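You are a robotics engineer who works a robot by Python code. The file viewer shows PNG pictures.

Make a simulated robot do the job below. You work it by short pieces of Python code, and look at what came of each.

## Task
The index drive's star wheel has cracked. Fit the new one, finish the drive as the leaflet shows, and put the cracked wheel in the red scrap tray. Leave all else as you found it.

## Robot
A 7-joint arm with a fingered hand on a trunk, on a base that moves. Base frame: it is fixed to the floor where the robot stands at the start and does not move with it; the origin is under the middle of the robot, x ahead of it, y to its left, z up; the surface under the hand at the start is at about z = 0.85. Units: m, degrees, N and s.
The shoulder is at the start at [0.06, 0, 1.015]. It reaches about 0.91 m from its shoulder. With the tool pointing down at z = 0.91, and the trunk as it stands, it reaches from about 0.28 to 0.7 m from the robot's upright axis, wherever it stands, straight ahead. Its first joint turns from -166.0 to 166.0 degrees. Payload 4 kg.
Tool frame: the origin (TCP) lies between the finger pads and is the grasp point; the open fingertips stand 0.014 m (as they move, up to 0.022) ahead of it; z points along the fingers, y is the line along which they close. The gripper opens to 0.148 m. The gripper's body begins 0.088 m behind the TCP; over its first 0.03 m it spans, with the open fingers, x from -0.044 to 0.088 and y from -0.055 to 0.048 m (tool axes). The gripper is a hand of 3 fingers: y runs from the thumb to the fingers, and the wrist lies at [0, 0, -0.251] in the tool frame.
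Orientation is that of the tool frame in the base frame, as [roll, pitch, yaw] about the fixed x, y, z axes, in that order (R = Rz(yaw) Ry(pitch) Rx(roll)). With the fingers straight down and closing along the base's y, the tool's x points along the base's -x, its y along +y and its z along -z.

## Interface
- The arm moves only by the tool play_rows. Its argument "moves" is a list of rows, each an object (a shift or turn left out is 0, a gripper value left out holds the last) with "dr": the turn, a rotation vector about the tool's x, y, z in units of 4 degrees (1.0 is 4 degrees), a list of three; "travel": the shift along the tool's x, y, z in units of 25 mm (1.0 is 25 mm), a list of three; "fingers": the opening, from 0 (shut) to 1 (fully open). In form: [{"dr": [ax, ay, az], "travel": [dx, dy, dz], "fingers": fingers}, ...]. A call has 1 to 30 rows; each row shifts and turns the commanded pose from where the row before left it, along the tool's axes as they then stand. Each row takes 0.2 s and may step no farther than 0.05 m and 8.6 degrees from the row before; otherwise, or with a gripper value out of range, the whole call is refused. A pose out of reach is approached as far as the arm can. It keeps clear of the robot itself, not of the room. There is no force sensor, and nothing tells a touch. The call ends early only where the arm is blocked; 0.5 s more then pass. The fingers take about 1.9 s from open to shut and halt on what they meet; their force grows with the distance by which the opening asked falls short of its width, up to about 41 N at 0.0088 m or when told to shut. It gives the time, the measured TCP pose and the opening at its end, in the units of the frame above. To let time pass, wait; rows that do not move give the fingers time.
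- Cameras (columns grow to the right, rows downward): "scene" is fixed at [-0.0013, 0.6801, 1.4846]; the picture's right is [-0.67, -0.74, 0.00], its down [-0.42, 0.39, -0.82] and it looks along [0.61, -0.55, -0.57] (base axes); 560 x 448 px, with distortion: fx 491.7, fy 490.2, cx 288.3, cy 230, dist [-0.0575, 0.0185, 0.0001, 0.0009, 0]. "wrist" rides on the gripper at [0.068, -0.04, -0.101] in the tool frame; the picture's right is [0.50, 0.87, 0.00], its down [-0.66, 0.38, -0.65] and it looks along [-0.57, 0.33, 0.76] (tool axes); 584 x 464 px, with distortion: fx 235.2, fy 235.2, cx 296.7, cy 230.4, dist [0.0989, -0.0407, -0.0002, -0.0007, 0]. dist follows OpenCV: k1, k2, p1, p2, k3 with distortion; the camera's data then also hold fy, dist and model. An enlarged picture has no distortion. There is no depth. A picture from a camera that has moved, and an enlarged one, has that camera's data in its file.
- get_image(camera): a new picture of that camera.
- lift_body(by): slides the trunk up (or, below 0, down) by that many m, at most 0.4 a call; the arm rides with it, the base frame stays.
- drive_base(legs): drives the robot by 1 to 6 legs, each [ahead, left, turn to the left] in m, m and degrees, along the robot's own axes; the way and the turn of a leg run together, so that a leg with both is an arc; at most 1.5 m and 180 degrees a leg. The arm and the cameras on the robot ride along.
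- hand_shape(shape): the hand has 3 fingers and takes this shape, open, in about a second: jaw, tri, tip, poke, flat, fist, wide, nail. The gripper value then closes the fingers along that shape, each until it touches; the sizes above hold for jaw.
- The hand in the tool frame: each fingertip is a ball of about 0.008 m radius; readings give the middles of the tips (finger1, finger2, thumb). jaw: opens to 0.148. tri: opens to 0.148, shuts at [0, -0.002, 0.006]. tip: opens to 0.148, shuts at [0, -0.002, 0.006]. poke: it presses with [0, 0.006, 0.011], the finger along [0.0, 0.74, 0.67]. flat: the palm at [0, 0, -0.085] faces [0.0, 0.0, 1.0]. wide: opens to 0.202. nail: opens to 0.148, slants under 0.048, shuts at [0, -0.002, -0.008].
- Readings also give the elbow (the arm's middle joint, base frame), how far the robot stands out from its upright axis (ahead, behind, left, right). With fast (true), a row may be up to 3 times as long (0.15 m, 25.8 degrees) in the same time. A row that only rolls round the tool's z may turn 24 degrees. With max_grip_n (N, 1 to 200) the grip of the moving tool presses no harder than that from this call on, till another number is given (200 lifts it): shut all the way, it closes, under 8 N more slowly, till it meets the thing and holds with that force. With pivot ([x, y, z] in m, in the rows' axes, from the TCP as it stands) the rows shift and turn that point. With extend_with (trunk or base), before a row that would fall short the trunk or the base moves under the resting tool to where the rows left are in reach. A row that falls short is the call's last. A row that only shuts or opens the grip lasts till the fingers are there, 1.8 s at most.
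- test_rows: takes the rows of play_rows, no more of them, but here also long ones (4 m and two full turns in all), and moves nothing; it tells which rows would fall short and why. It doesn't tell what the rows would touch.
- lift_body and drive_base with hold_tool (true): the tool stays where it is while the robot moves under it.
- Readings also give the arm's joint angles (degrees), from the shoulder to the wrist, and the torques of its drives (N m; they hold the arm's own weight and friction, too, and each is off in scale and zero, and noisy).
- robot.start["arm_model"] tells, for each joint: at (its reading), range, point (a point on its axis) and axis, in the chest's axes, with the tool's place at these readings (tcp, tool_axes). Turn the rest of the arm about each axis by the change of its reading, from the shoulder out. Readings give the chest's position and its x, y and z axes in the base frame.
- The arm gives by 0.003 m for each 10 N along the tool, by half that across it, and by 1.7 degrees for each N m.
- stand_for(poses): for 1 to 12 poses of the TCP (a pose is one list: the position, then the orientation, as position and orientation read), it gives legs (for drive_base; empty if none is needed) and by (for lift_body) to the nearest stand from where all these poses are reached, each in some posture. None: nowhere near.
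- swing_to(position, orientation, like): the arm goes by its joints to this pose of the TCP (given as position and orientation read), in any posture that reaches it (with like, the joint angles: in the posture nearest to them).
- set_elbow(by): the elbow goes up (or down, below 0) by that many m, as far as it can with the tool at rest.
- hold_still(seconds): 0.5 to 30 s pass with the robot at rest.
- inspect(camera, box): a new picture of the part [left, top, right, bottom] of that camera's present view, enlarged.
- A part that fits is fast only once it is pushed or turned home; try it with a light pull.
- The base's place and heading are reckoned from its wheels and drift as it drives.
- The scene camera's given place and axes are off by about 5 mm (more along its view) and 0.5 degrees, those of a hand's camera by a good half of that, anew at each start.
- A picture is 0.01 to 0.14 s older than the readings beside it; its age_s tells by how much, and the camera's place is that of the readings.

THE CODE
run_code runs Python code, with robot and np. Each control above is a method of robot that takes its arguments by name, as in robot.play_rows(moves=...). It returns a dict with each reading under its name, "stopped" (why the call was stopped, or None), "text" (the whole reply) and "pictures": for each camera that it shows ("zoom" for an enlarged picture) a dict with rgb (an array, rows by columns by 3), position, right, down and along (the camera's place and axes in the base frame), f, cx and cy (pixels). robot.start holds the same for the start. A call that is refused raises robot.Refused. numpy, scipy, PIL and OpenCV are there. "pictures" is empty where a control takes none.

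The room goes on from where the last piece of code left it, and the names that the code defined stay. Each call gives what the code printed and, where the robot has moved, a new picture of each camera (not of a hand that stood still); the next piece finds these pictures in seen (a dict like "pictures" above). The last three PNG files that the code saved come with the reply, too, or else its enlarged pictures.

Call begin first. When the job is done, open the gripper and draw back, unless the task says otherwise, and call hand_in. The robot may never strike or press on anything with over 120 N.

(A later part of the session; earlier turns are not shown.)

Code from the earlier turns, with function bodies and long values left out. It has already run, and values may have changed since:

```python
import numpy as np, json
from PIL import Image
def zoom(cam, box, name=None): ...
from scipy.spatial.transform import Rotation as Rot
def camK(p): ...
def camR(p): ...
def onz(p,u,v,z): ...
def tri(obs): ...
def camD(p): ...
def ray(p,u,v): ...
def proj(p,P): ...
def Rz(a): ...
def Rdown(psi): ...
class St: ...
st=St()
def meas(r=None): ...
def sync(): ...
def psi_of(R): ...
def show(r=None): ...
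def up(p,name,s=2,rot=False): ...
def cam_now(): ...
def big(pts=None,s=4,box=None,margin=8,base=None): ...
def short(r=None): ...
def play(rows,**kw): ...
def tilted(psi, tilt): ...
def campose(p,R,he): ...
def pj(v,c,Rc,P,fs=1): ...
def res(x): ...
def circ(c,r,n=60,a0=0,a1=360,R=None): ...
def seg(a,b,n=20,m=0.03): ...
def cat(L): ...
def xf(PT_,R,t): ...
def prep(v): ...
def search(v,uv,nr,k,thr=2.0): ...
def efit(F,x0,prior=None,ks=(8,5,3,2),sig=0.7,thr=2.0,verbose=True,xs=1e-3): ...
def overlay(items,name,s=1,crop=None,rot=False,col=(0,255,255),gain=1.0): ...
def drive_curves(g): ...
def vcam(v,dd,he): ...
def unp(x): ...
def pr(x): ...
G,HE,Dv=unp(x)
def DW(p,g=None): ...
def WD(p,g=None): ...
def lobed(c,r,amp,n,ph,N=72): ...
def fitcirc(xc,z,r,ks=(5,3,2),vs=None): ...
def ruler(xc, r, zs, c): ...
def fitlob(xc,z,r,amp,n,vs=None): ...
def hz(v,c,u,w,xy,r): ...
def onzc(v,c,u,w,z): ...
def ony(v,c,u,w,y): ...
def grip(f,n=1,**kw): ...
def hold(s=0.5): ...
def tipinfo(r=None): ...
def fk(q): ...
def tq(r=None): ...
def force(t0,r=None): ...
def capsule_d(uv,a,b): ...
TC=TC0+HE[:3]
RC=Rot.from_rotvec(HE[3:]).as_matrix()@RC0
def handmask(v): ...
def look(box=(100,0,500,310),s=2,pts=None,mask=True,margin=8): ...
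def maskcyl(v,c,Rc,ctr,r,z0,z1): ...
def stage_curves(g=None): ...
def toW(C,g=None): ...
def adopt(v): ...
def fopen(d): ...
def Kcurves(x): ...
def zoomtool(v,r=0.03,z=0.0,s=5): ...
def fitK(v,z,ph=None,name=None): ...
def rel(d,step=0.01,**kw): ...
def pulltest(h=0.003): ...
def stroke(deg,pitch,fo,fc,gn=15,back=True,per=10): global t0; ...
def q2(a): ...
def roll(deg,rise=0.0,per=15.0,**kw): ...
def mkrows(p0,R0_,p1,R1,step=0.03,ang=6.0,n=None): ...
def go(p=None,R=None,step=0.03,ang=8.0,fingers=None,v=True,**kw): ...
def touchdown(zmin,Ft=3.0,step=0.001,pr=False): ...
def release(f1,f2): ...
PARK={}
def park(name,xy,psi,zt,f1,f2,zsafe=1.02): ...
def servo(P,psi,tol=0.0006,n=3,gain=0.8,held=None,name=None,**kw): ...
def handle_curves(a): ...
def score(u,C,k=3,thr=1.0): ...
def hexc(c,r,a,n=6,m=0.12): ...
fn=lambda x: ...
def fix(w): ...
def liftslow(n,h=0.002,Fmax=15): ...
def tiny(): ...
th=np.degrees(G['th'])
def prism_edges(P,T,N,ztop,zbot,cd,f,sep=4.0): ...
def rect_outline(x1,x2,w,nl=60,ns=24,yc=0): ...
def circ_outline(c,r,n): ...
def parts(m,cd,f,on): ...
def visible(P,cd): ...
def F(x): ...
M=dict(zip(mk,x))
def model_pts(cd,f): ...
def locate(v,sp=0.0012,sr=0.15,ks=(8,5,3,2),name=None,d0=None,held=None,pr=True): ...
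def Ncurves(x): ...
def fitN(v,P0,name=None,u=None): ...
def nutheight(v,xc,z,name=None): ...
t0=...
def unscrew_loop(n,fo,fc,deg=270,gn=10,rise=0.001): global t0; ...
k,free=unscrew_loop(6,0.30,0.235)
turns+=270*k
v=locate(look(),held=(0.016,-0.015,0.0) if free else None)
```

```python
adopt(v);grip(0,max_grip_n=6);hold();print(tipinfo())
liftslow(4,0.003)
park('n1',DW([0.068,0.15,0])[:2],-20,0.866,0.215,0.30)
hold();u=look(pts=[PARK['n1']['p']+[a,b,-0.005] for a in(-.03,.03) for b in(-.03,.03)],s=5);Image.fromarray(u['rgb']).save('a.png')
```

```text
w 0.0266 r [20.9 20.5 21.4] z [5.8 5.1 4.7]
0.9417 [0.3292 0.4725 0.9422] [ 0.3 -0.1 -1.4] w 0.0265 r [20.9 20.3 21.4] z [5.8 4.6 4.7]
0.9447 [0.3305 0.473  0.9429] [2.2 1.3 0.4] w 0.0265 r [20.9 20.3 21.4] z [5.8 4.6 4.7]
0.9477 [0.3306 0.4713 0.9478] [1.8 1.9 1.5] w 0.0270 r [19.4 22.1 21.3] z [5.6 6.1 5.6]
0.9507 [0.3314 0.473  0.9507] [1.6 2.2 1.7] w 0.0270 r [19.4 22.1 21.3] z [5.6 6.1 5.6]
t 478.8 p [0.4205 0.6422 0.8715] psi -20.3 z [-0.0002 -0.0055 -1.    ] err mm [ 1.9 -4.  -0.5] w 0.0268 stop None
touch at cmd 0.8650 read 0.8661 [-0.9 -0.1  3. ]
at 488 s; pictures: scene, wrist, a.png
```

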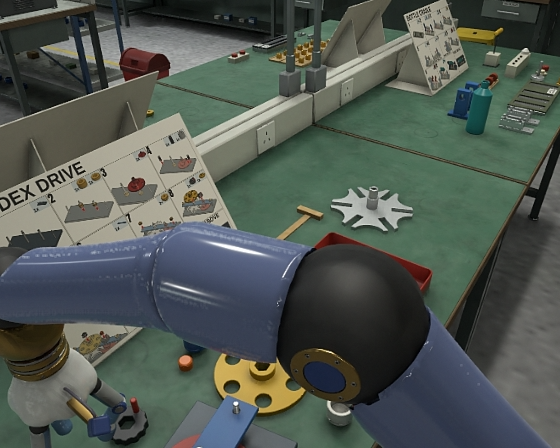

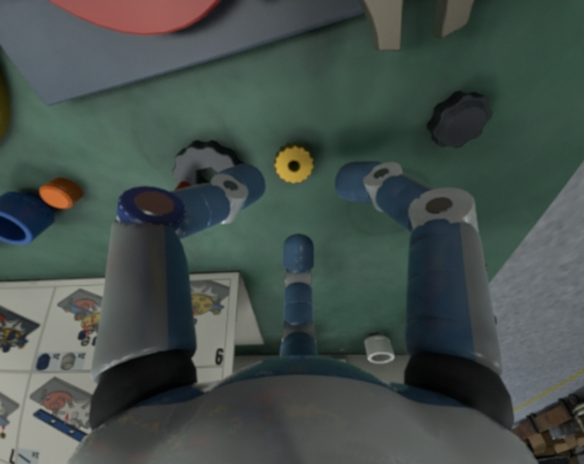

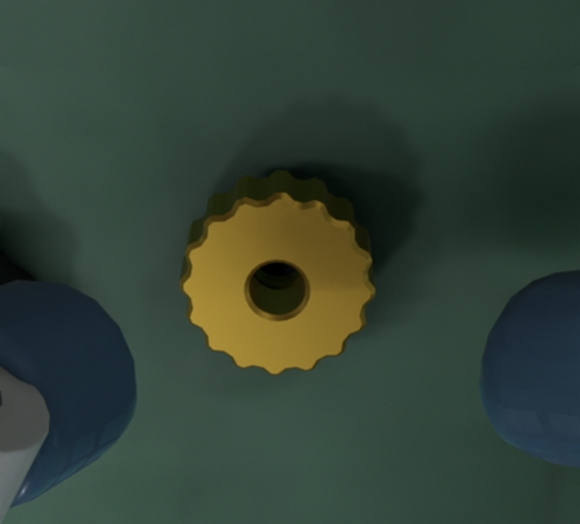

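```python
go([st.p[0],st.p[1],1.01],v=False)
NP=DW([G['xN2'],0,0.0635]);ps=-170
go(NP+[0,0,0.08],ps,fingers=0.30,v=False);go(NP+[0,0,0.022],v=False);v=servo(NP+[0,0,0.022],ps,n=2)
go(NP+[0,0,0.001],step=0.007,v=False);v=servo(NP,ps,n=2,name='a.png');print(st.r['joint angles'])
nutheight(v,G['xN2'],0.0625)
t0=tq();grip(0.235);hold();grip(0,max_grip_n=13);hold();print(tipinfo(),force(t0))
for i in range(4):
    roll(5,per=5);print(round(psi_of(meas()[1]),1),meas()[0],np.round(force(t0),1),tq()[6],tipinfo())
roll(250,rise=0.001,per=10);print(round(psi_of(meas()[1]),1),meas()[0],np.round(force(t0),1),tq()[6],tipinfo(),st.r['joint angles'])
grip(0.30);roll(-270,per=22.5);hold()
v=locate(look());nutheight(v,G['xN2'],0.0635,'b.png')
```

```text
servo err mm [-4.67  2.63  1.64] deg [0.59 0.26 0.09]
servo err mm [ 0.55 -0.42 -0.15] deg [ 0.19 -0.04  0.06]
servo err mm [ 1.   -1.85 -1.12] deg [ 0.15 -0.05  0.1 ]
servo err mm [ 0.35 -0.41 -0.15] deg [-0.17  0.3   0.11]
[-66.5, 22.5, -20.6, 99.7, 9.0, 59.0, 123.3]
nut free [-0.1143 -0.0005  0.0622] on axis [-0.1145  0.      0.0629] phase 3.3 score 64
w 0.0239 r [20.4 20.3 18.3] z [5.3 6.4 6.4] [-0.349  -0.003  -0.8104]
-165.2 [0.2085 0.7587 0.9282] [-0.1 -0.9  0.6] -0.09 w 0.0242 r [20.1 21.1 18.3] z [6.3 5.8 6.4]
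-160.4 [0.2083 0.7588 0.9282] [-0.8 -1.3  0.9] -0.08 w 0.0242 r [20.1 21.1 18.3] z [6.3 5.8 6.4]
-155.1 [0.2074 0.7589 0.9288] [ 1.9  2.3 -0.7] -0.02 w 0.0242 r [20.7 20.8 18.3] z [6.1 6.3 6.4]
-150.2 [0.2075 0.7588 0.9288] [-1.5  0.9  0.4] -0.07 w 0.0243 r [19.9 20.8 18.3] z [6.  6.3 6.4]
100.2 [0.2099 0.7569 0.9299] [ 5.2 -2.2 -3.4] -0.06 w 0.0246 r [21.1 19.7 18.3] z [5.5 6.1 6.4] [-26.0, 24.0, 30.5, 99.4, -13.5, 60.1, -128.6]
edges 85/354, med |r| 0.13 px
seen-read [ 1.  -3.   0.8] [-0.09 -0.08 -0.02] sd [0.11 0.1  0.17] | seen-cmd [ 0.02 -0.78  0.5 ] [-0.14  0.14 -0.01]
nut free [-0.1143 -0.0006  0.063 ] on axis [-0.1145  0.      0.0639] phase 2.1 score 65
at 514 s; pictures: scene, wrist, a.png, b.png
```

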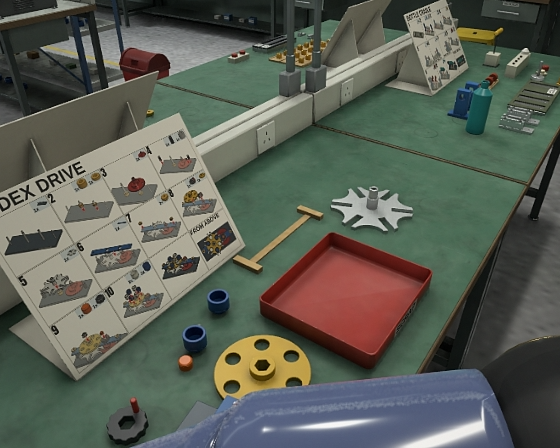

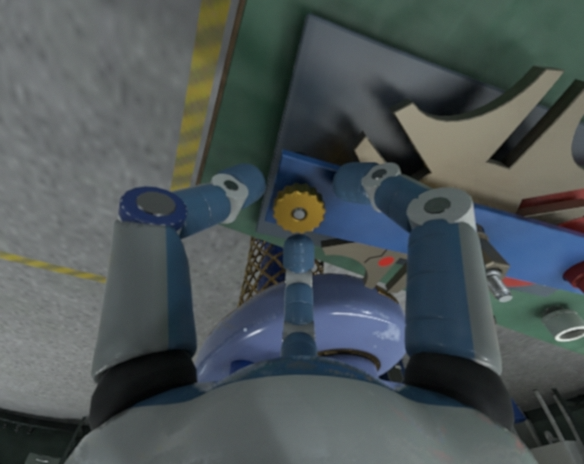

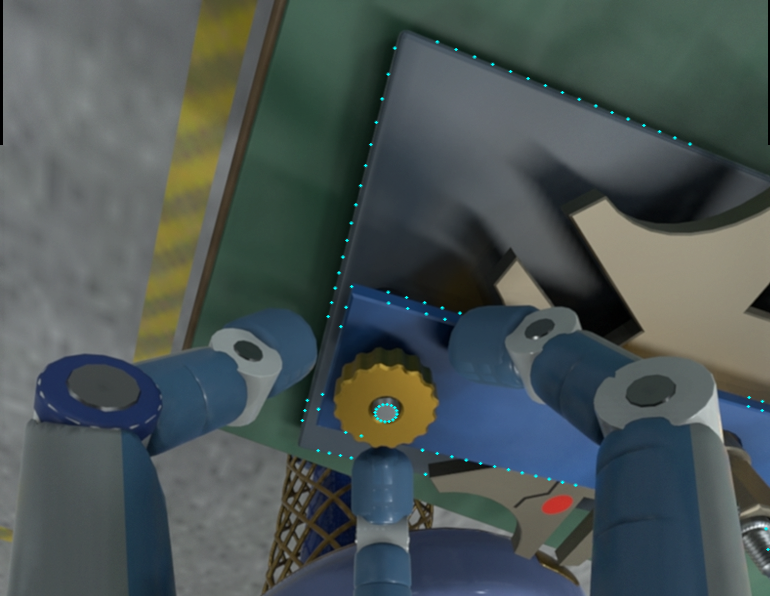

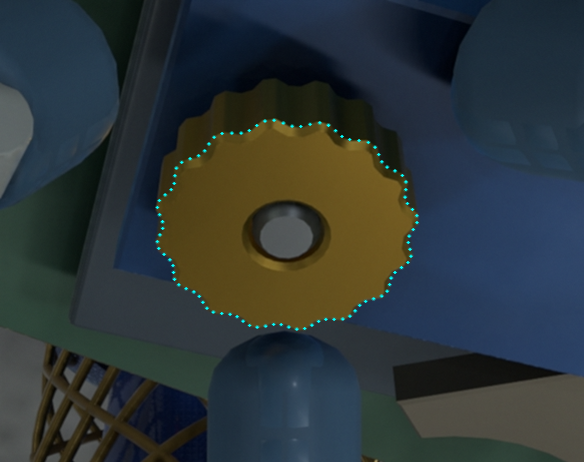

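```python
turns=270
k,free=unscrew_loop(6,0.30,0.235,gn=9);turns+=270*k;print(turns,free)
hold();v=locate(look(),held=(0.016,-0.015,0.0) if free else None);nutheight(v,G['xN2'],WD(v['p'])[2]-0.001,'b.png');print(WD(v['p']))
```

```text
0 w 0.0261 r [21.  20.8 19.6] z [5.1 5.1 5.7] | [0.2101 0.7572 0.9315] [ 5.  -0.5 -2.5] -0.04
   pull F -6.3 dz -0.6 w 0.0268 r [21.  20.8 20.3] z [5.1 5.1 6. ]
1 w 0.0249 r [21.2 20.9 20.3] z [5.9 5.5 6.4] | [0.2099 0.7576 0.9316] [ 2.1 -2.5 -0. ] 0.01
   pull F -6.9 dz 2.1 w 0.0253 r [19.4 21.7 20.3] z [5.6 5.3 6.4]
2 w 0.0250 r [20.9 20.4 20. ] z [5.7 6.1 6.2] | [0.2094 0.7567 0.933 ] [ 2.4 -1.2 -5.6] 0.02
   pull F -3.8 dz 0.8 w 0.0251 r [19.3 20.4 21.1] z [5.9 6.1 6.6]
3 w 0.0266 r [20.3 20.7 20.2] z [4.6 4.8 6.8] | [0.2093 0.7573 0.9325] [ 1.6 -2.1 -5.6] -0.02
   pull F -7.3 dz 2.8 w 0.0253 r [20.8 20.7 20.2] z [6.4 6.  6.8]
4 w 0.0262 r [20.5 21.  19.8] z [4.7 5.8 6. ] | [0.2091 0.7582 0.9351] [ 2.1 -2.1 -0.3] 0.02
   pull F -0.8 dz 2.6 w 0.0265 r [20.5 21.  19.8] z [4.7 5.8 6. ]
1620 True
edges 50/172, med |r| 0.21 px
seen-read [-0.2 -0.8  1. ] [ 0.01  0.02 -0.  ] sd [0.15 0.32 0.23] | seen-cmd [ 0.11  0.11 -0.49] [ 0.2  -0.02 -0.19]
nut free [-0.1149 -0.0001  0.0713] on axis [-0.1145  0.      0.0719] phase 18.2 score 24
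[-0.1151 -0.0001  0.0732]
at 579 s; pictures: scene, wrist, b.png
```

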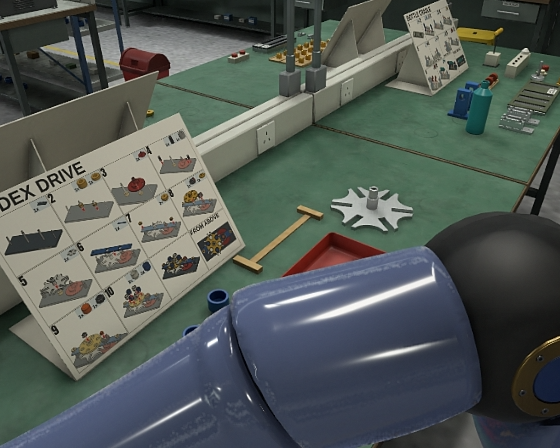

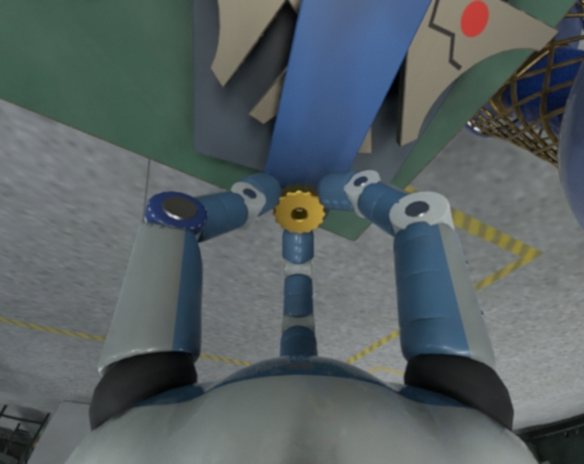

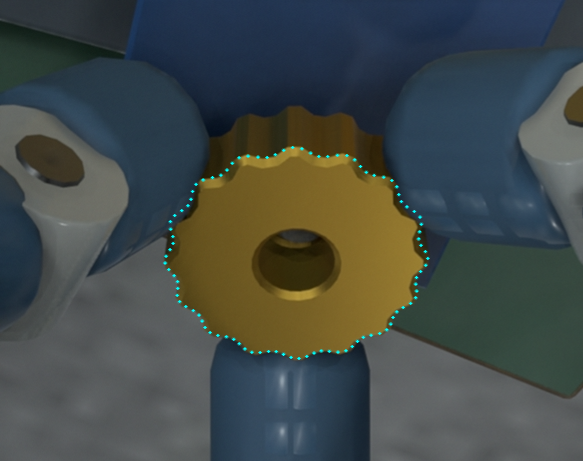

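```python
adopt(v);grip(0,max_grip_n=6);hold()
liftslow(4,0.003)
park('n2',DW([0.014,0.15,0])[:2],-20,0.866,0.215,0.30)
go([st.p[0],st.p[1],1.03],v=False)
go(DW([0.04,-0.01,0.20]),-7,fingers=1.0);hold()
vb=locate(look(box=(90,0,500,300),s=4),name='a.png')
```

```text
0.9415 [0.2093 0.758  0.9424] [ 0.4  0.8 -0.1] w 0.0260 r [20.8 21.  19.8] z [5.6 5.8 6. ]
0.9445 [0.2092 0.7572 0.9446] [-0.1  0.6 -0.7] w 0.0260 r [20.8 21.  19.8] z [5.6 5.8 6. ]
0.9475 [0.2078 0.7569 0.9478] [-0.  -0.3  0.1] w 0.0260 r [20.8 21.  19.8] z [5.6 5.8 6. ]
0.9505 [0.2093 0.7566 0.9514] [-0.2  0.1  0.4] w 0.0260 r [20.8 21.  19.8] z [5.6 5.8 6. ]
t 589.0 p [0.3968 0.6972 0.8725] psi -19.7 z [-0.0016  0.0006 -1.    ] err mm [-1.   1.1  0.4] w 0.0253 stop None
touch at cmd 0.8631 read 0.8646 [-2.   0.1  5.6]
t 601.8 p [0.2618 0.6078 1.0656] psi -7.0 z [-0.0002 -0.0017 -1.    ] err mm [ 1.3 -1.8  0.2] w 0.1478 stop None
edges 340/403, med |r| 0.36 px
seen-read [-0.5  0.2  0.1] [0.04 0.14 0.05] sd [0.11 0.13 0.08] | seen-cmd [ 0.77 -1.54  0.26] [-0.34  0.27 -0.07]
at 602 s; pictures: scene, wrist, a.png
```

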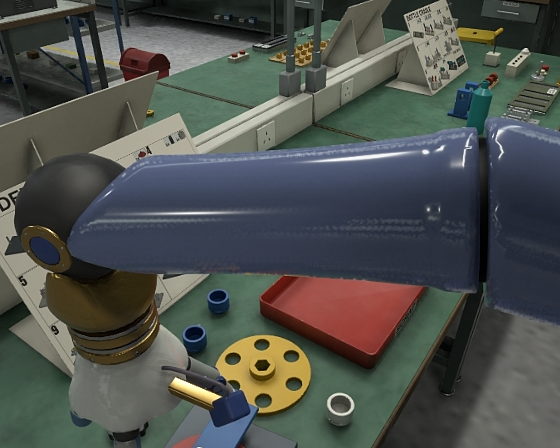

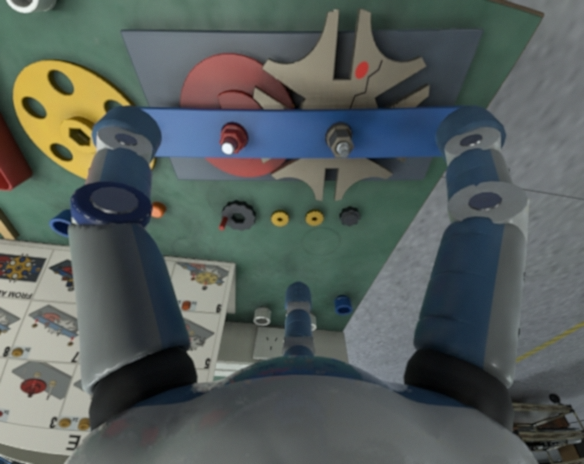

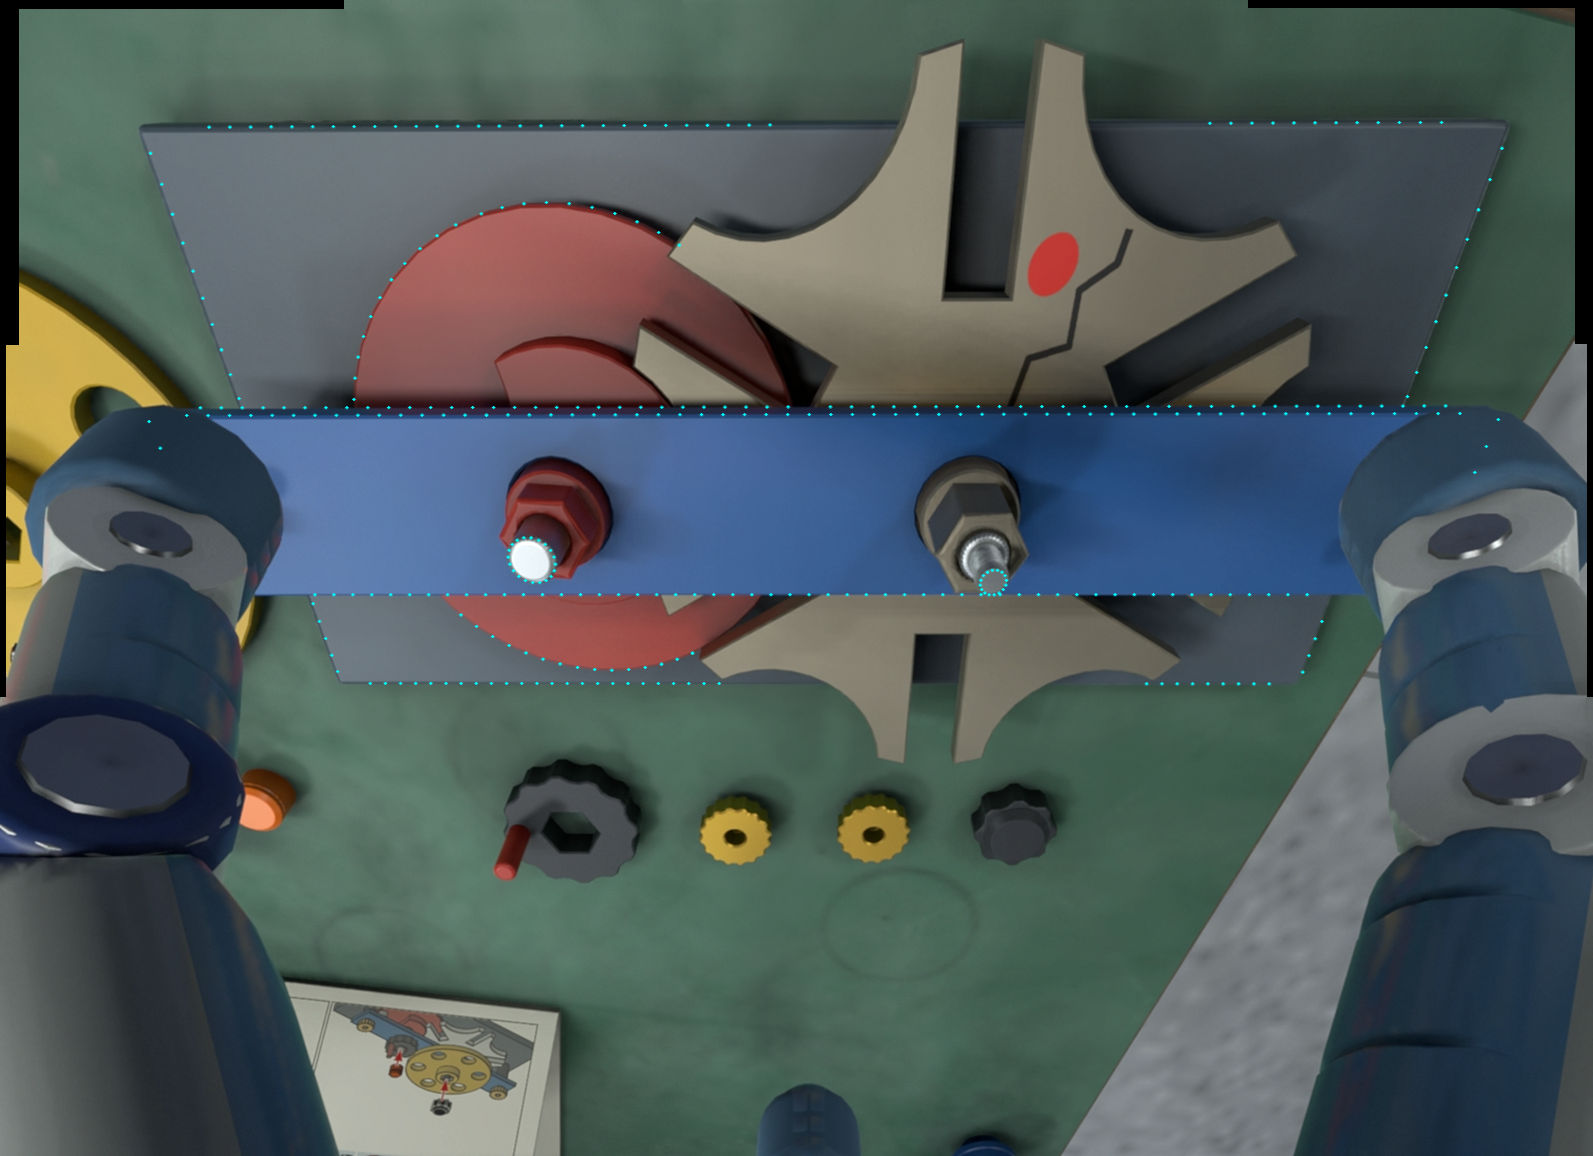

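```python
adopt(vb);st.on['nuts']=False
BP=DW([0.039,0.0100,0.0505]);ps=th
go(BP+[0,0,0.07],ps,fingers=0.66,v=False);go(BP+[0,0,0.025],v=False);v=servo(BP+[0,0,0.025],ps,n=2)
go(BP+[0,0,0.001],step=0.008,v=False);v=servo(BP,ps,n=3,name='a.png')
t0=tq();grip(0.56);hold();grip(0.50);hold();print(tipinfo(),force(t0));grip(0,max_grip_n=14);hold();print(tipinfo(),force(t0),st.r['fingertips'])
v=locate(look(s=3),name='b.png')
```

```text
servo err mm [ 0.32 -2.23 -2.29] deg [-0.18 -0.24 -0.14]
servo err mm [-0.43  0.35  0.48] deg [-0.17 -0.25 -0.13]
servo err mm [ 0.08 -0.67 -2.39] deg [-0.05 -0.27 -0.13]
servo err mm [ 0.05 -0.75 -0.18] deg [-0.03 -0.24 -0.12]
servo err mm [-0.08  0.53  0.25] deg [-0.09  0.48 -0.13]
w 0.0739 r [45.1 45.7 44.7] z [6.3 6.3 5.6] [-0.0621 -0.0149  0.0199]
w 0.0574 r [30.8 28.5 40.3] z [4.3 4.3 5.8] [ 1.2463 -0.0979 -1.0865] [[0.0241, 0.0192, 0.0043], [-0.0223, 0.0178, 0.0043], [0.0002, -0.0403, 0.0058]]
edges 69/306, med |r| 0.18 px
seen-read [-0.   0.5  1.8] [0.17 0.04 0.11] sd [0.07 0.1  0.11] | seen-cmd [-0.14  0.57  0.79] [ 0.26 -0.16  0.07]
at 615 s; pictures: scene, wrist, a.png, b.png
```

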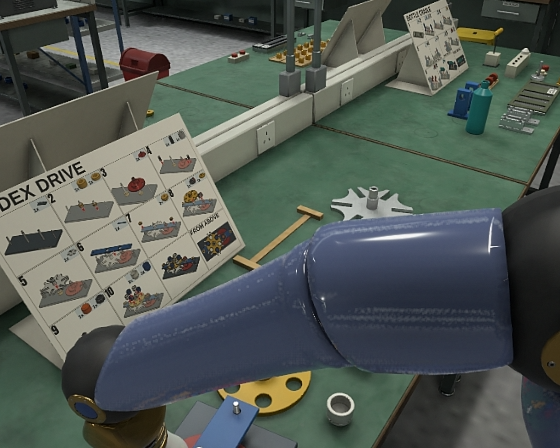

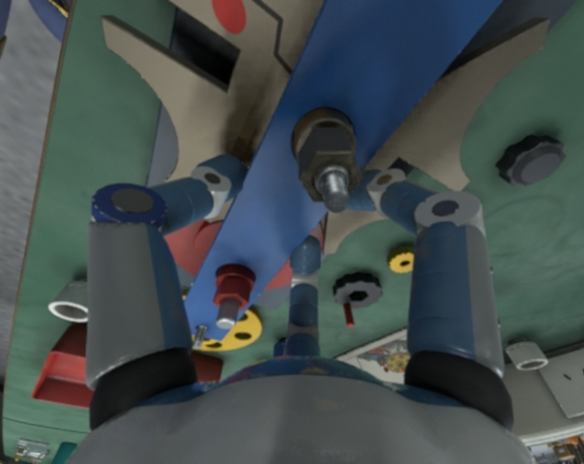

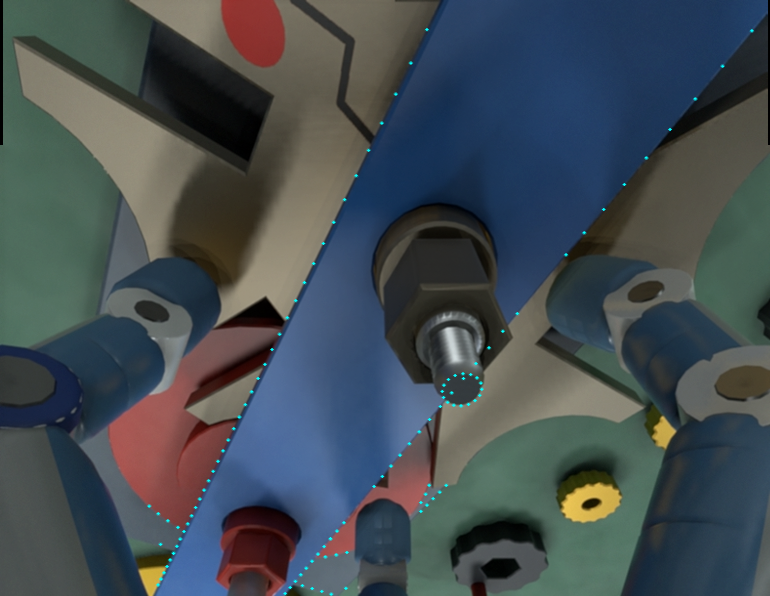

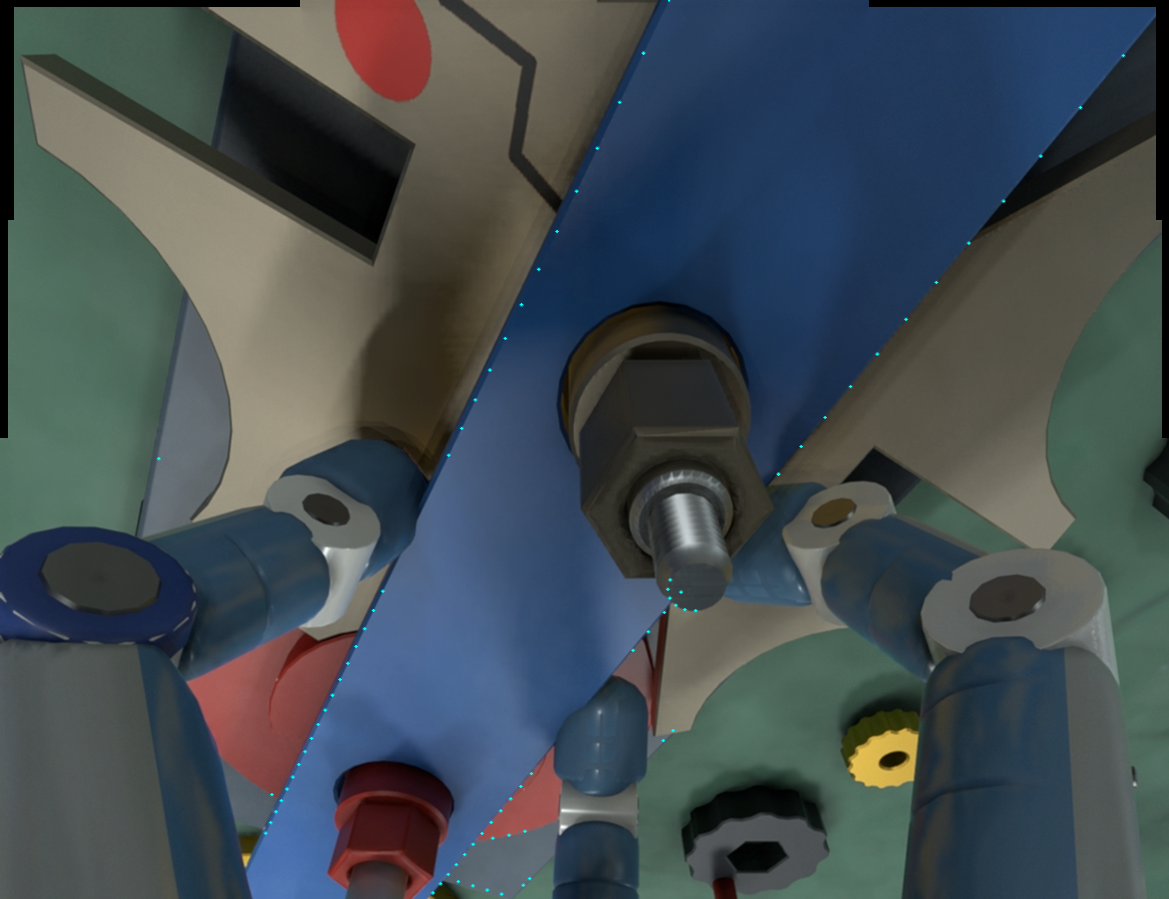

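```python
adopt(v);vbr0=v
t0=tq()
for i in range(10):
    rel([0,0,0.003]);Fz=force(t0);print(np.round(st.p[2],4),meas()[0],np.round(Fz,1),np.round(np.array(st.r['fingertips']).ravel()*1e3,1))
    if Fz[2]<-9: break
hold();u=look(s=2);Image.fromarray(u['rgb']).save('a.png')
```

```text
0.9193 [0.2799 0.6175 0.9164] [ 1.6  1.6 -3.5] [ 24.1  18.2   4.4 -24.   18.3   3.9  -0.3 -41.4   6.3]
0.9223 [0.2788 0.6195 0.9184] [ 0.4  0.4 -2.9] [ 20.7  19.    4.1 -19.9  17.3   3.8   0.3 -39.6   5.6]
0.9253 [0.2789 0.6181 0.92  ] [-0.2  0.4 -2.2] [ 20.7  19.    4.1 -19.9  18.9   3.2   0.3 -39.6   5.6]
0.9283 [0.2779 0.6183 0.9243] [ 0.2  0.5 -1.6] [ 20.7  19.    4.1 -19.9  18.9   3.2   0.1 -38.9   5.5]
0.9313 [0.2788 0.6172 0.9272] [-0.   0.9 -1.7] [ 20.7  19.    4.1 -19.   19.    3.7   0.1 -38.9   5.5]
0.9343 [0.278  0.6176 0.9294] [-0.6  1.2 -2.1] [ 20.7  19.    4.1 -19.   19.    3.7   0.1 -38.9   5.5]
0.9373 [0.2788 0.6175 0.9328] [-2.  -0.3 -1.8] [ 20.2  19.1   3.9 -19.   19.    3.7  -0.3 -39.5   6.3]
0.9403 [0.2785 0.6175 0.9377] [-1.8 -0.5 -2.3] [ 20.2  19.1   3.9 -19.   19.    3.7  -0.3 -39.5   6.3]
0.9433 [0.2783 0.6179 0.9397] [-2.1 -0.5 -1.7] [ 20.2  19.1   3.9 -19.   19.    3.7  -0.3 -39.5   6.3]
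0.9463 [0.2781 0.6188 0.9432] [-2.2 -0.8 -1.9] [ 20.2  19.1   3.9 -19.   19.    3.7  -0.3 -39.5   6.3]
at 621 s; pictures: scene, wrist, a.png
```

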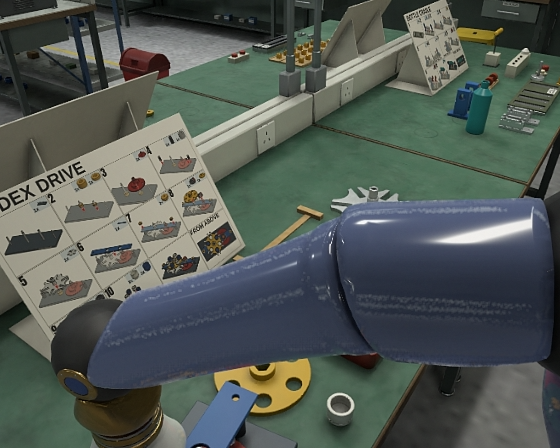

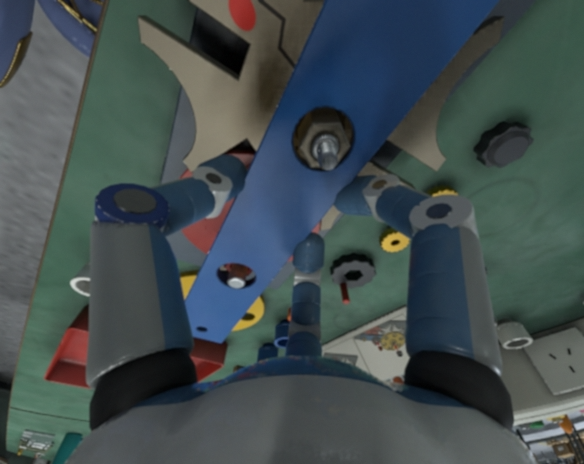

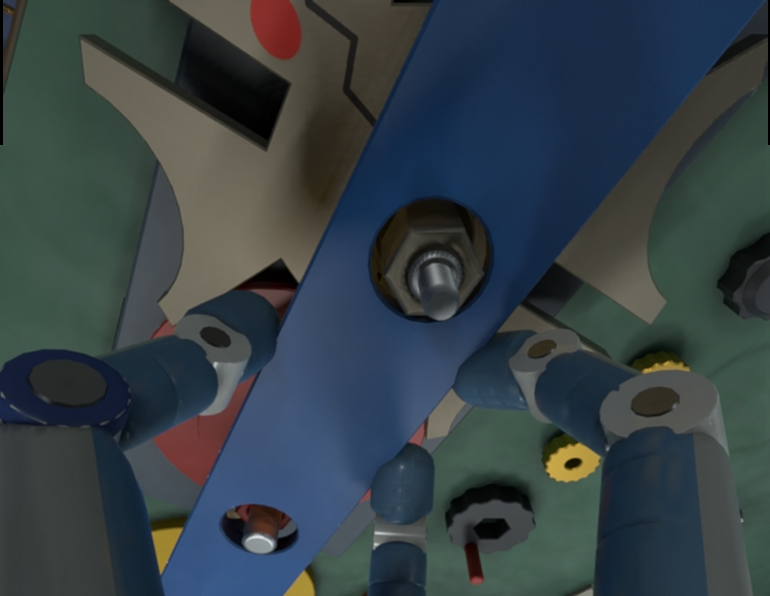

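```python
go(st.p+[0,0,0.03],step=0.004,v=False);st.on['bridge']=False
go(st.p+[0,0,0.04],step=0.008,v=False);hold();print(st.r['fingertips'])
BR=dict(rH=0.0152,rh=0.0045)
def se3(x): return Rot.from_rotvec(x[3:6]).as_matrix(),np.array(x[:3])
def bridge_local(rH=None,rh=None):
    # top face at z=0, x,y as in the drive frame
    rH=rH or BR['rH'];rh=rh or BR['rh'];w=M['wb']
    return cat([seg([M['xb1'],-w,0],[M['xb2'],-w,0],90,0.01),seg([M['xb1'],w,0],[M['xb2'],w,0],90,0.01),seg([M['xb1'],-w,0],[M['xb1'],w,0],10),seg([M['xb2'],-w,0],[M['xb2'],w,0],10),circ([0,0,0],rH,50),circ([G['xO'],0,0],rH,40),circ([G['xN1'],0,0],rh,16),circ([G['xN2'],0,0],rh,16)])
# part pose in the tool frame: R = Rn*exp(rv), t
RnB=Rdown(th).T@Rz(th)
def inhand(x,Rn,C):
    R=Rn@Rot.from_rotvec(x[3:6]).as_matrix();return xf(C,R,np.array(x[:3]))
def front(C):
    k=((C[0]-TC)@RC)[:,2]>0.03;return k
xB=np.r_[RnB@np.array([-0.039,-0.0100,0.048-0.0505]),0,0,0]
u=look(box=(120,0,520,360),s=3)
kB=front(inhand(xB,RnB,bridge_local()))
fn=lambda x:tuple(a[kB] for a in inhand(x,RnB,bridge_local(x[6],x[7])))
x=efit(lambda x:[(u,TC,RC,*fn(x))],np.r_[xB,0.0152,0.0045],ks=(16,10,5,3,2));print(x[:3],np.degrees(x[3:6]),x[6:],xB[:3],efit.sd)
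xB=x[:6].copy();BR.update(rH=x[6],rh=x[7])
overlay([(u,TC,RC,fn(x)[0])],'a.png',1.0,gain=1.4)
```

```text
[[0.0206, 0.0181, 0.003], [-0.019, 0.019, 0.0037], [-0.0003, -0.0395, 0.0063]]
edges 206/317, med |r| 0.30 px
[ 0.0401 -0.0111  0.0027] [ 1.9454 -0.8032 -0.0395] [0.0135 0.0042] [ 0.039  -0.01    0.0025] [0.     0.     0.0001 0.0034 0.0006 0.0003 0.     0.0001]
at 625 s; pictures: scene, wrist, a.png
```

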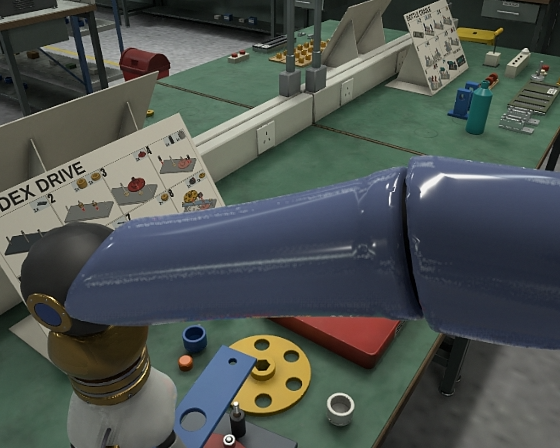

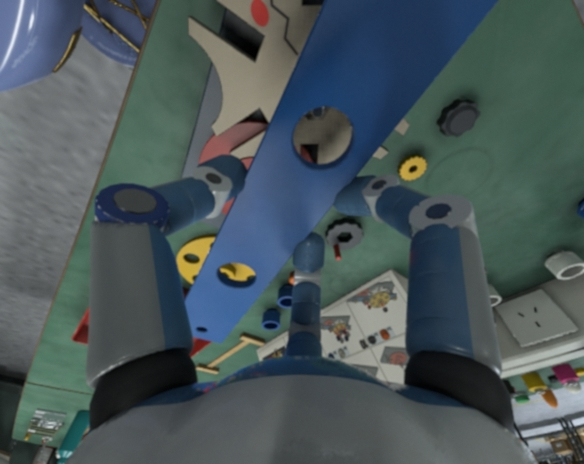

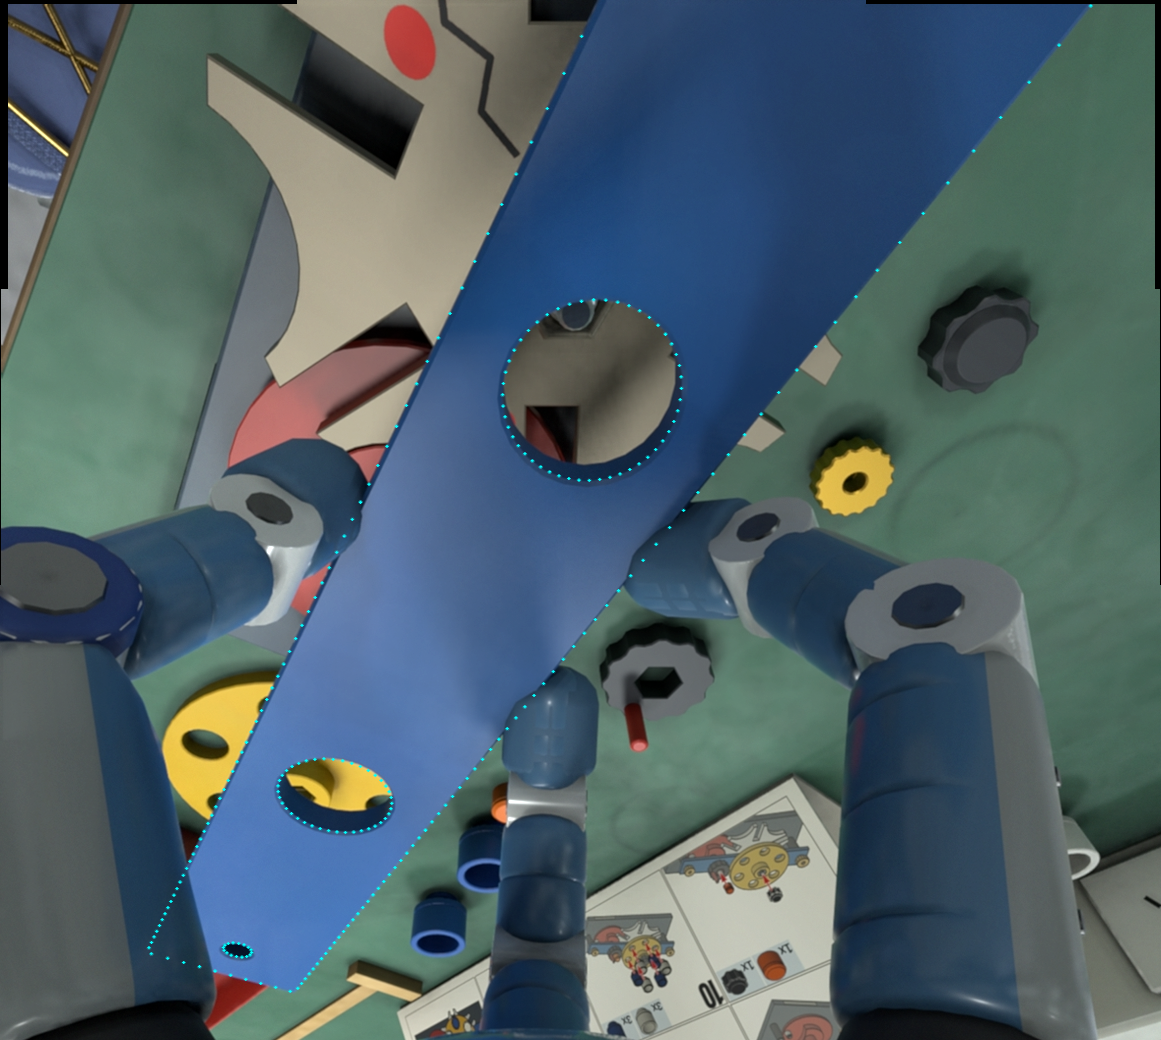

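```python
for k in PARK: PARK[k]['D']=WD(PARK[k]['p']);PARK[k]['psiD']=psi_of(PARK[k]['R'])-th
PARK['orange']=dict(D=WD([0.4824,0.4589,0.866]));PARK['cupb2']=dict(D=WD([0.5056,0.4251,0.885]));PARK['cupb1']=dict(D=WD([0.5511,0.3448,0.885]))
print({k:PARK[k]['D'] for k in PARK})
go([0.28,0.50,1.06],-77,step=0.015,ang=4)
def basepose(): return np.array(st.r['robot x, y, heading'],float)
def driveto(x,y,h=0.0):
    b=basepose();d=Rz(-b[2])[:2,:2]@(np.array([x,y])-b[:2])
    r=robot.drive_base(legs=[[float(d[0]),float(d[1]),float(h-b[2])]]);st.r=r;hold();sync();print('base',basepose(),r['stopped'],meas()[0]);return r
A_pose=basepose()
driveto(-0.025,0.04,0.4);print(st.r['fingertips'])
go([0.54,0.11,1.06],-77,step=0.015);hold()
u=look(box=(60,0,530,350),s=2,mask=False);Image.fromarray(u['rgb']).save('a.png')
```

```text
{'K': array([-0.0428,  0.1505, -0.0017]), 'dial': array([0.3046, 0.0183, 0.0092]), 'knob': array([ 0.1405,  0.1487, -0.0002]), 'n1': array([0.0709, 0.1504, 0.0008]), 'n2': array([ 0.014 ,  0.1491, -0.0007]), 'orange': array([0.2653, 0.1357, 0.0007]), 'cupb2': array([0.3055, 0.1439, 0.0197]), 'cupb1': array([0.3972, 0.1546, 0.0197])}
t 627.4 p [0.2798 0.5002 1.0584] psi -77.1 z [-0.0001 -0.0072 -1.    ] err mm [-0.2  0.2 -1.6] w 0.0541 stop None
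base [-0.0234  0.0301  0.3   ] None [0.3977 0.1208 1.0579]
[[0.0206, 0.0181, 0.003], [-0.018, 0.0195, 0.0032], [-0.0003, -0.0395, 0.0063]]
t 633.0 p [0.5398 0.1108 1.0594] psi -77.0 z [-0.0055  0.0005 -1.    ] err mm [-0.3  0.8 -0.6] w 0.0534 stop None
at 633 s; pictures: scene, wrist, a.png
```

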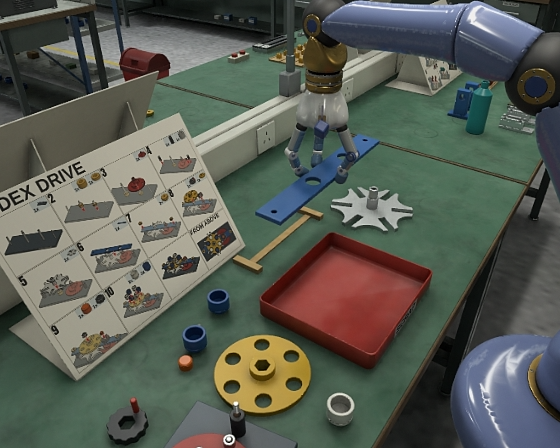

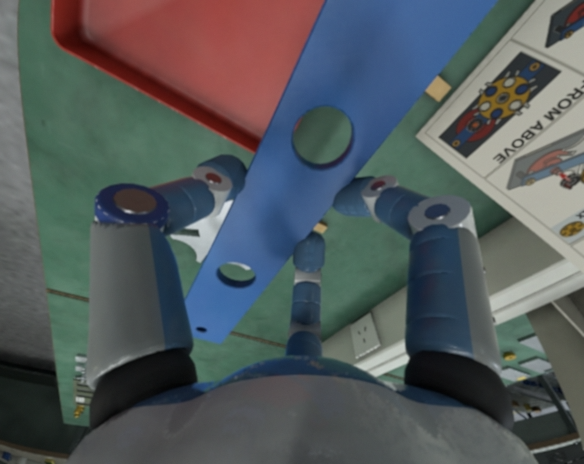

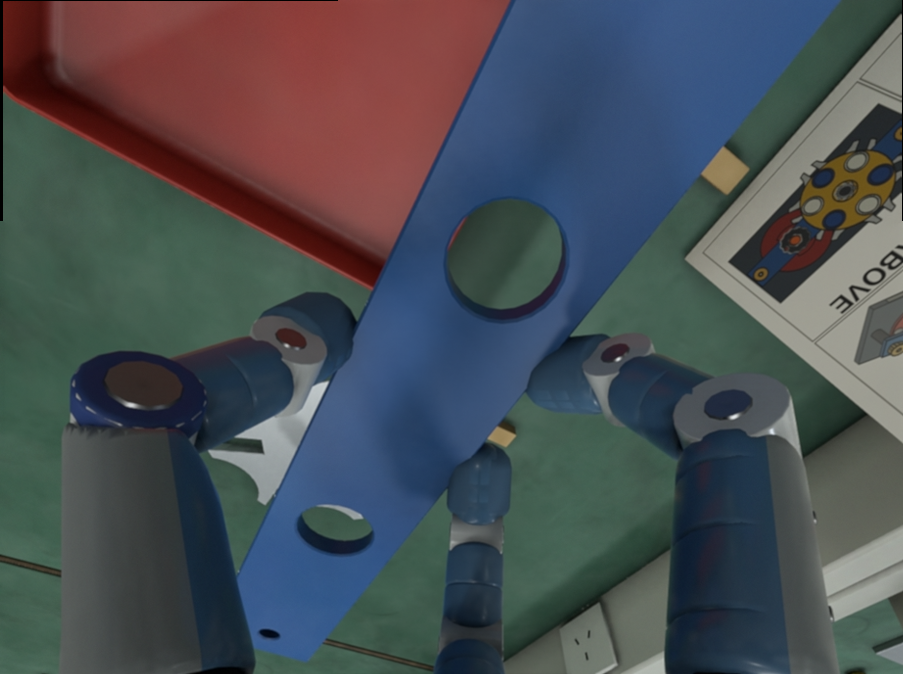

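```python
u0=u;c0=campose(u0['pm'],u0['Rm'],HE)
go([0.43,0.11,1.06],-77,step=0.015);hold()
u=look(box=(280,60,500,330),s=3,mask=False);Image.fromarray(u['rgb']).save('a.png');c=campose(u['pm'],u['Rm'],HE)
print(onzc(u0,c0,749,171,0.863),onzc(u0,c0,726,194,0.863),onzc(u0,c0,686,259,0.856))
zr=zoom('scene',[225,190,335,280])
for a,b in [(761,151),(990,237),(952,264),(724,181),(141,641),(389,756),(341,794),(94,682)]: print(onz(zr,a/2,b/2,0.863))
```

```text
t 635.4 p [0.4297 0.1093 1.0596] psi -76.9 z [ 0.0034  0.0008 -1.    ] err mm [-0.3 -0.7 -0.4] w 0.0536 stop None
[0.6452 0.2376 0.863 ] [0.647  0.2232 0.863 ] [0.6684 0.1886 0.856 ]
[ 0.7126 -0.0082  0.863 ]
[ 0.6488 -0.0219  0.863 ]
[ 0.6467 -0.0071  0.863 ]
[0.7088 0.0076 0.863 ]
[0.6601 0.2198 0.863 ]
[0.5962 0.2057 0.863 ]
[0.5934 0.2205 0.863 ]
[0.6556 0.2353 0.863 ]
at 636 s; pictures: scene, wrist, a.png
```

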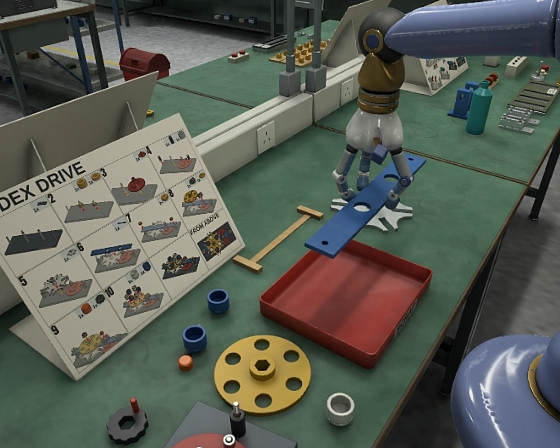

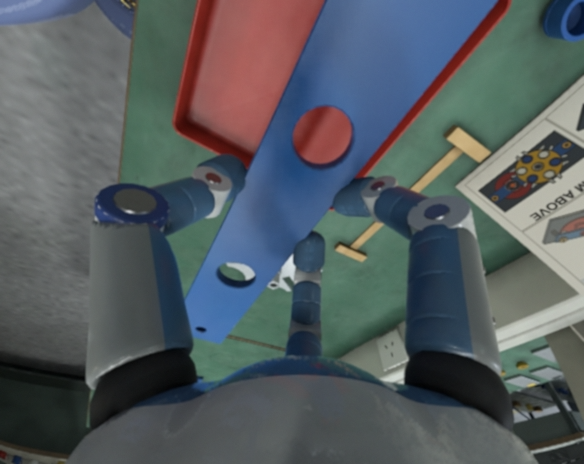

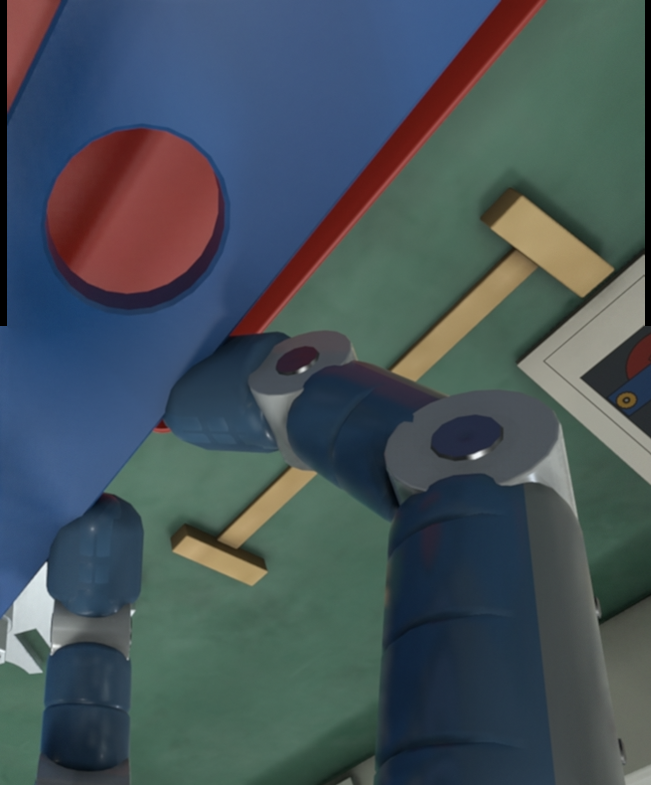

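```python
def tri2(L):
    A=np.zeros((3,3));b=np.zeros(3)
    for v,c,a,w_ in L:
        r=c[1]@np.array([(a-v['cx'])/v['f'],(w_-v['cy'])/v['f'],1]);r/=np.linalg.norm(r);Mx=np.eye(3)-np.outer(r,r);A+=Mx;b+=Mx@c[0]
    return np.linalg.solve(A,b)
print(tri2([(u0,c0,749,171),(u,c,614,270)]),tri2([(u0,c0,726,194),(u,c,585,298)]))
Lb=np.array([onzc(u,c,a,b,0.863) for a,b in[(521,196),(614,270),(585,298),(490,227)]]);Rb=np.array([onzc(u,c,a,b,0.863) for a,b in[(188,535),(267,571),(252,585),(172,551)]])
print(Lb,Rb);RCn=(Lb.mean(0)+Rb.mean(0))/2;d=Rb.mean(0)-Lb.mean(0);ang=np.degrees(np.arctan2(d[1],d[0]));print(RCn,ang,np.linalg.norm(d))
print('leaf corner',onzc(u,c,519,366,0.856),onzc(u,c,644,256,0.856))
# bridge middle (x'=0.04) in the tool frame
mid=inhand(xB,RnB,(np.array([[0.04,0,-0.007]]),np.zeros((1,3))))[0][0];print(mid)
Rt=Rdown(ang);ax=np.array([np.cos(np.radians(ang)),np.sin(np.radians(ang)),0]);ay=np.array([-ax[1],ax[0],0])
tgt=RCn+0.015*ax-0.003*ay-Rt@mid;print(tgt)
print(robot.test_rows(moves=mkrows(st.p,st.R,tgt,Rt,0.05,8))['text'])
go([tgt[0],tgt[1],1.0],Rt,step=0.015);go([tgt[0],tgt[1],0.915],step=0.012);hold()
up(zoom('scene',[200,130,360,290]),'b.png',1.8)
```

```text
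[0.6463 0.2384 0.8608] [0.6443 0.2227 0.8679]
[[0.5825 0.2241 0.863 ]
 [0.6444 0.2382 0.863 ]
 [0.6489 0.2241 0.863 ]
 [0.5856 0.2095 0.863 ]] [[ 0.6332  0.0021  0.863 ]
 [ 0.6939  0.0153  0.863 ]
 [ 0.6977  0.0008  0.863 ]
 [ 0.6366 -0.0135  0.863 ]]
[0.6404 0.1126 0.863 ] -77.347446417227 0.22839746442508385
leaf corner [0.6691 0.1884 0.856 ] [0.6536 0.2514 0.856 ]
[-0.     -0.0109  0.0091]
[0.6514 0.0997 0.8721]
every row is in reach
fingertips at the last pose, as now bent (base frame): [[0.666, 0.122, 0.87], [0.673, 0.086, 0.87], [0.613, 0.091, 0.867]]
t 639.6 p [0.6522 0.0978 0.9993] psi -77.5 z [-0.0038  0.0009 -1.    ] err mm [ 0.8 -1.9 -0.7] w 0.0536 stop None
t 641.6 p [0.6489 0.0992 0.9164] psi -77.5 z [-0.0017 -0.0004 -1.    ] err mm [-2.5 -0.5  1.4] w 0.0533 stop None
at 642 s; pictures: scene, wrist, b.png
```

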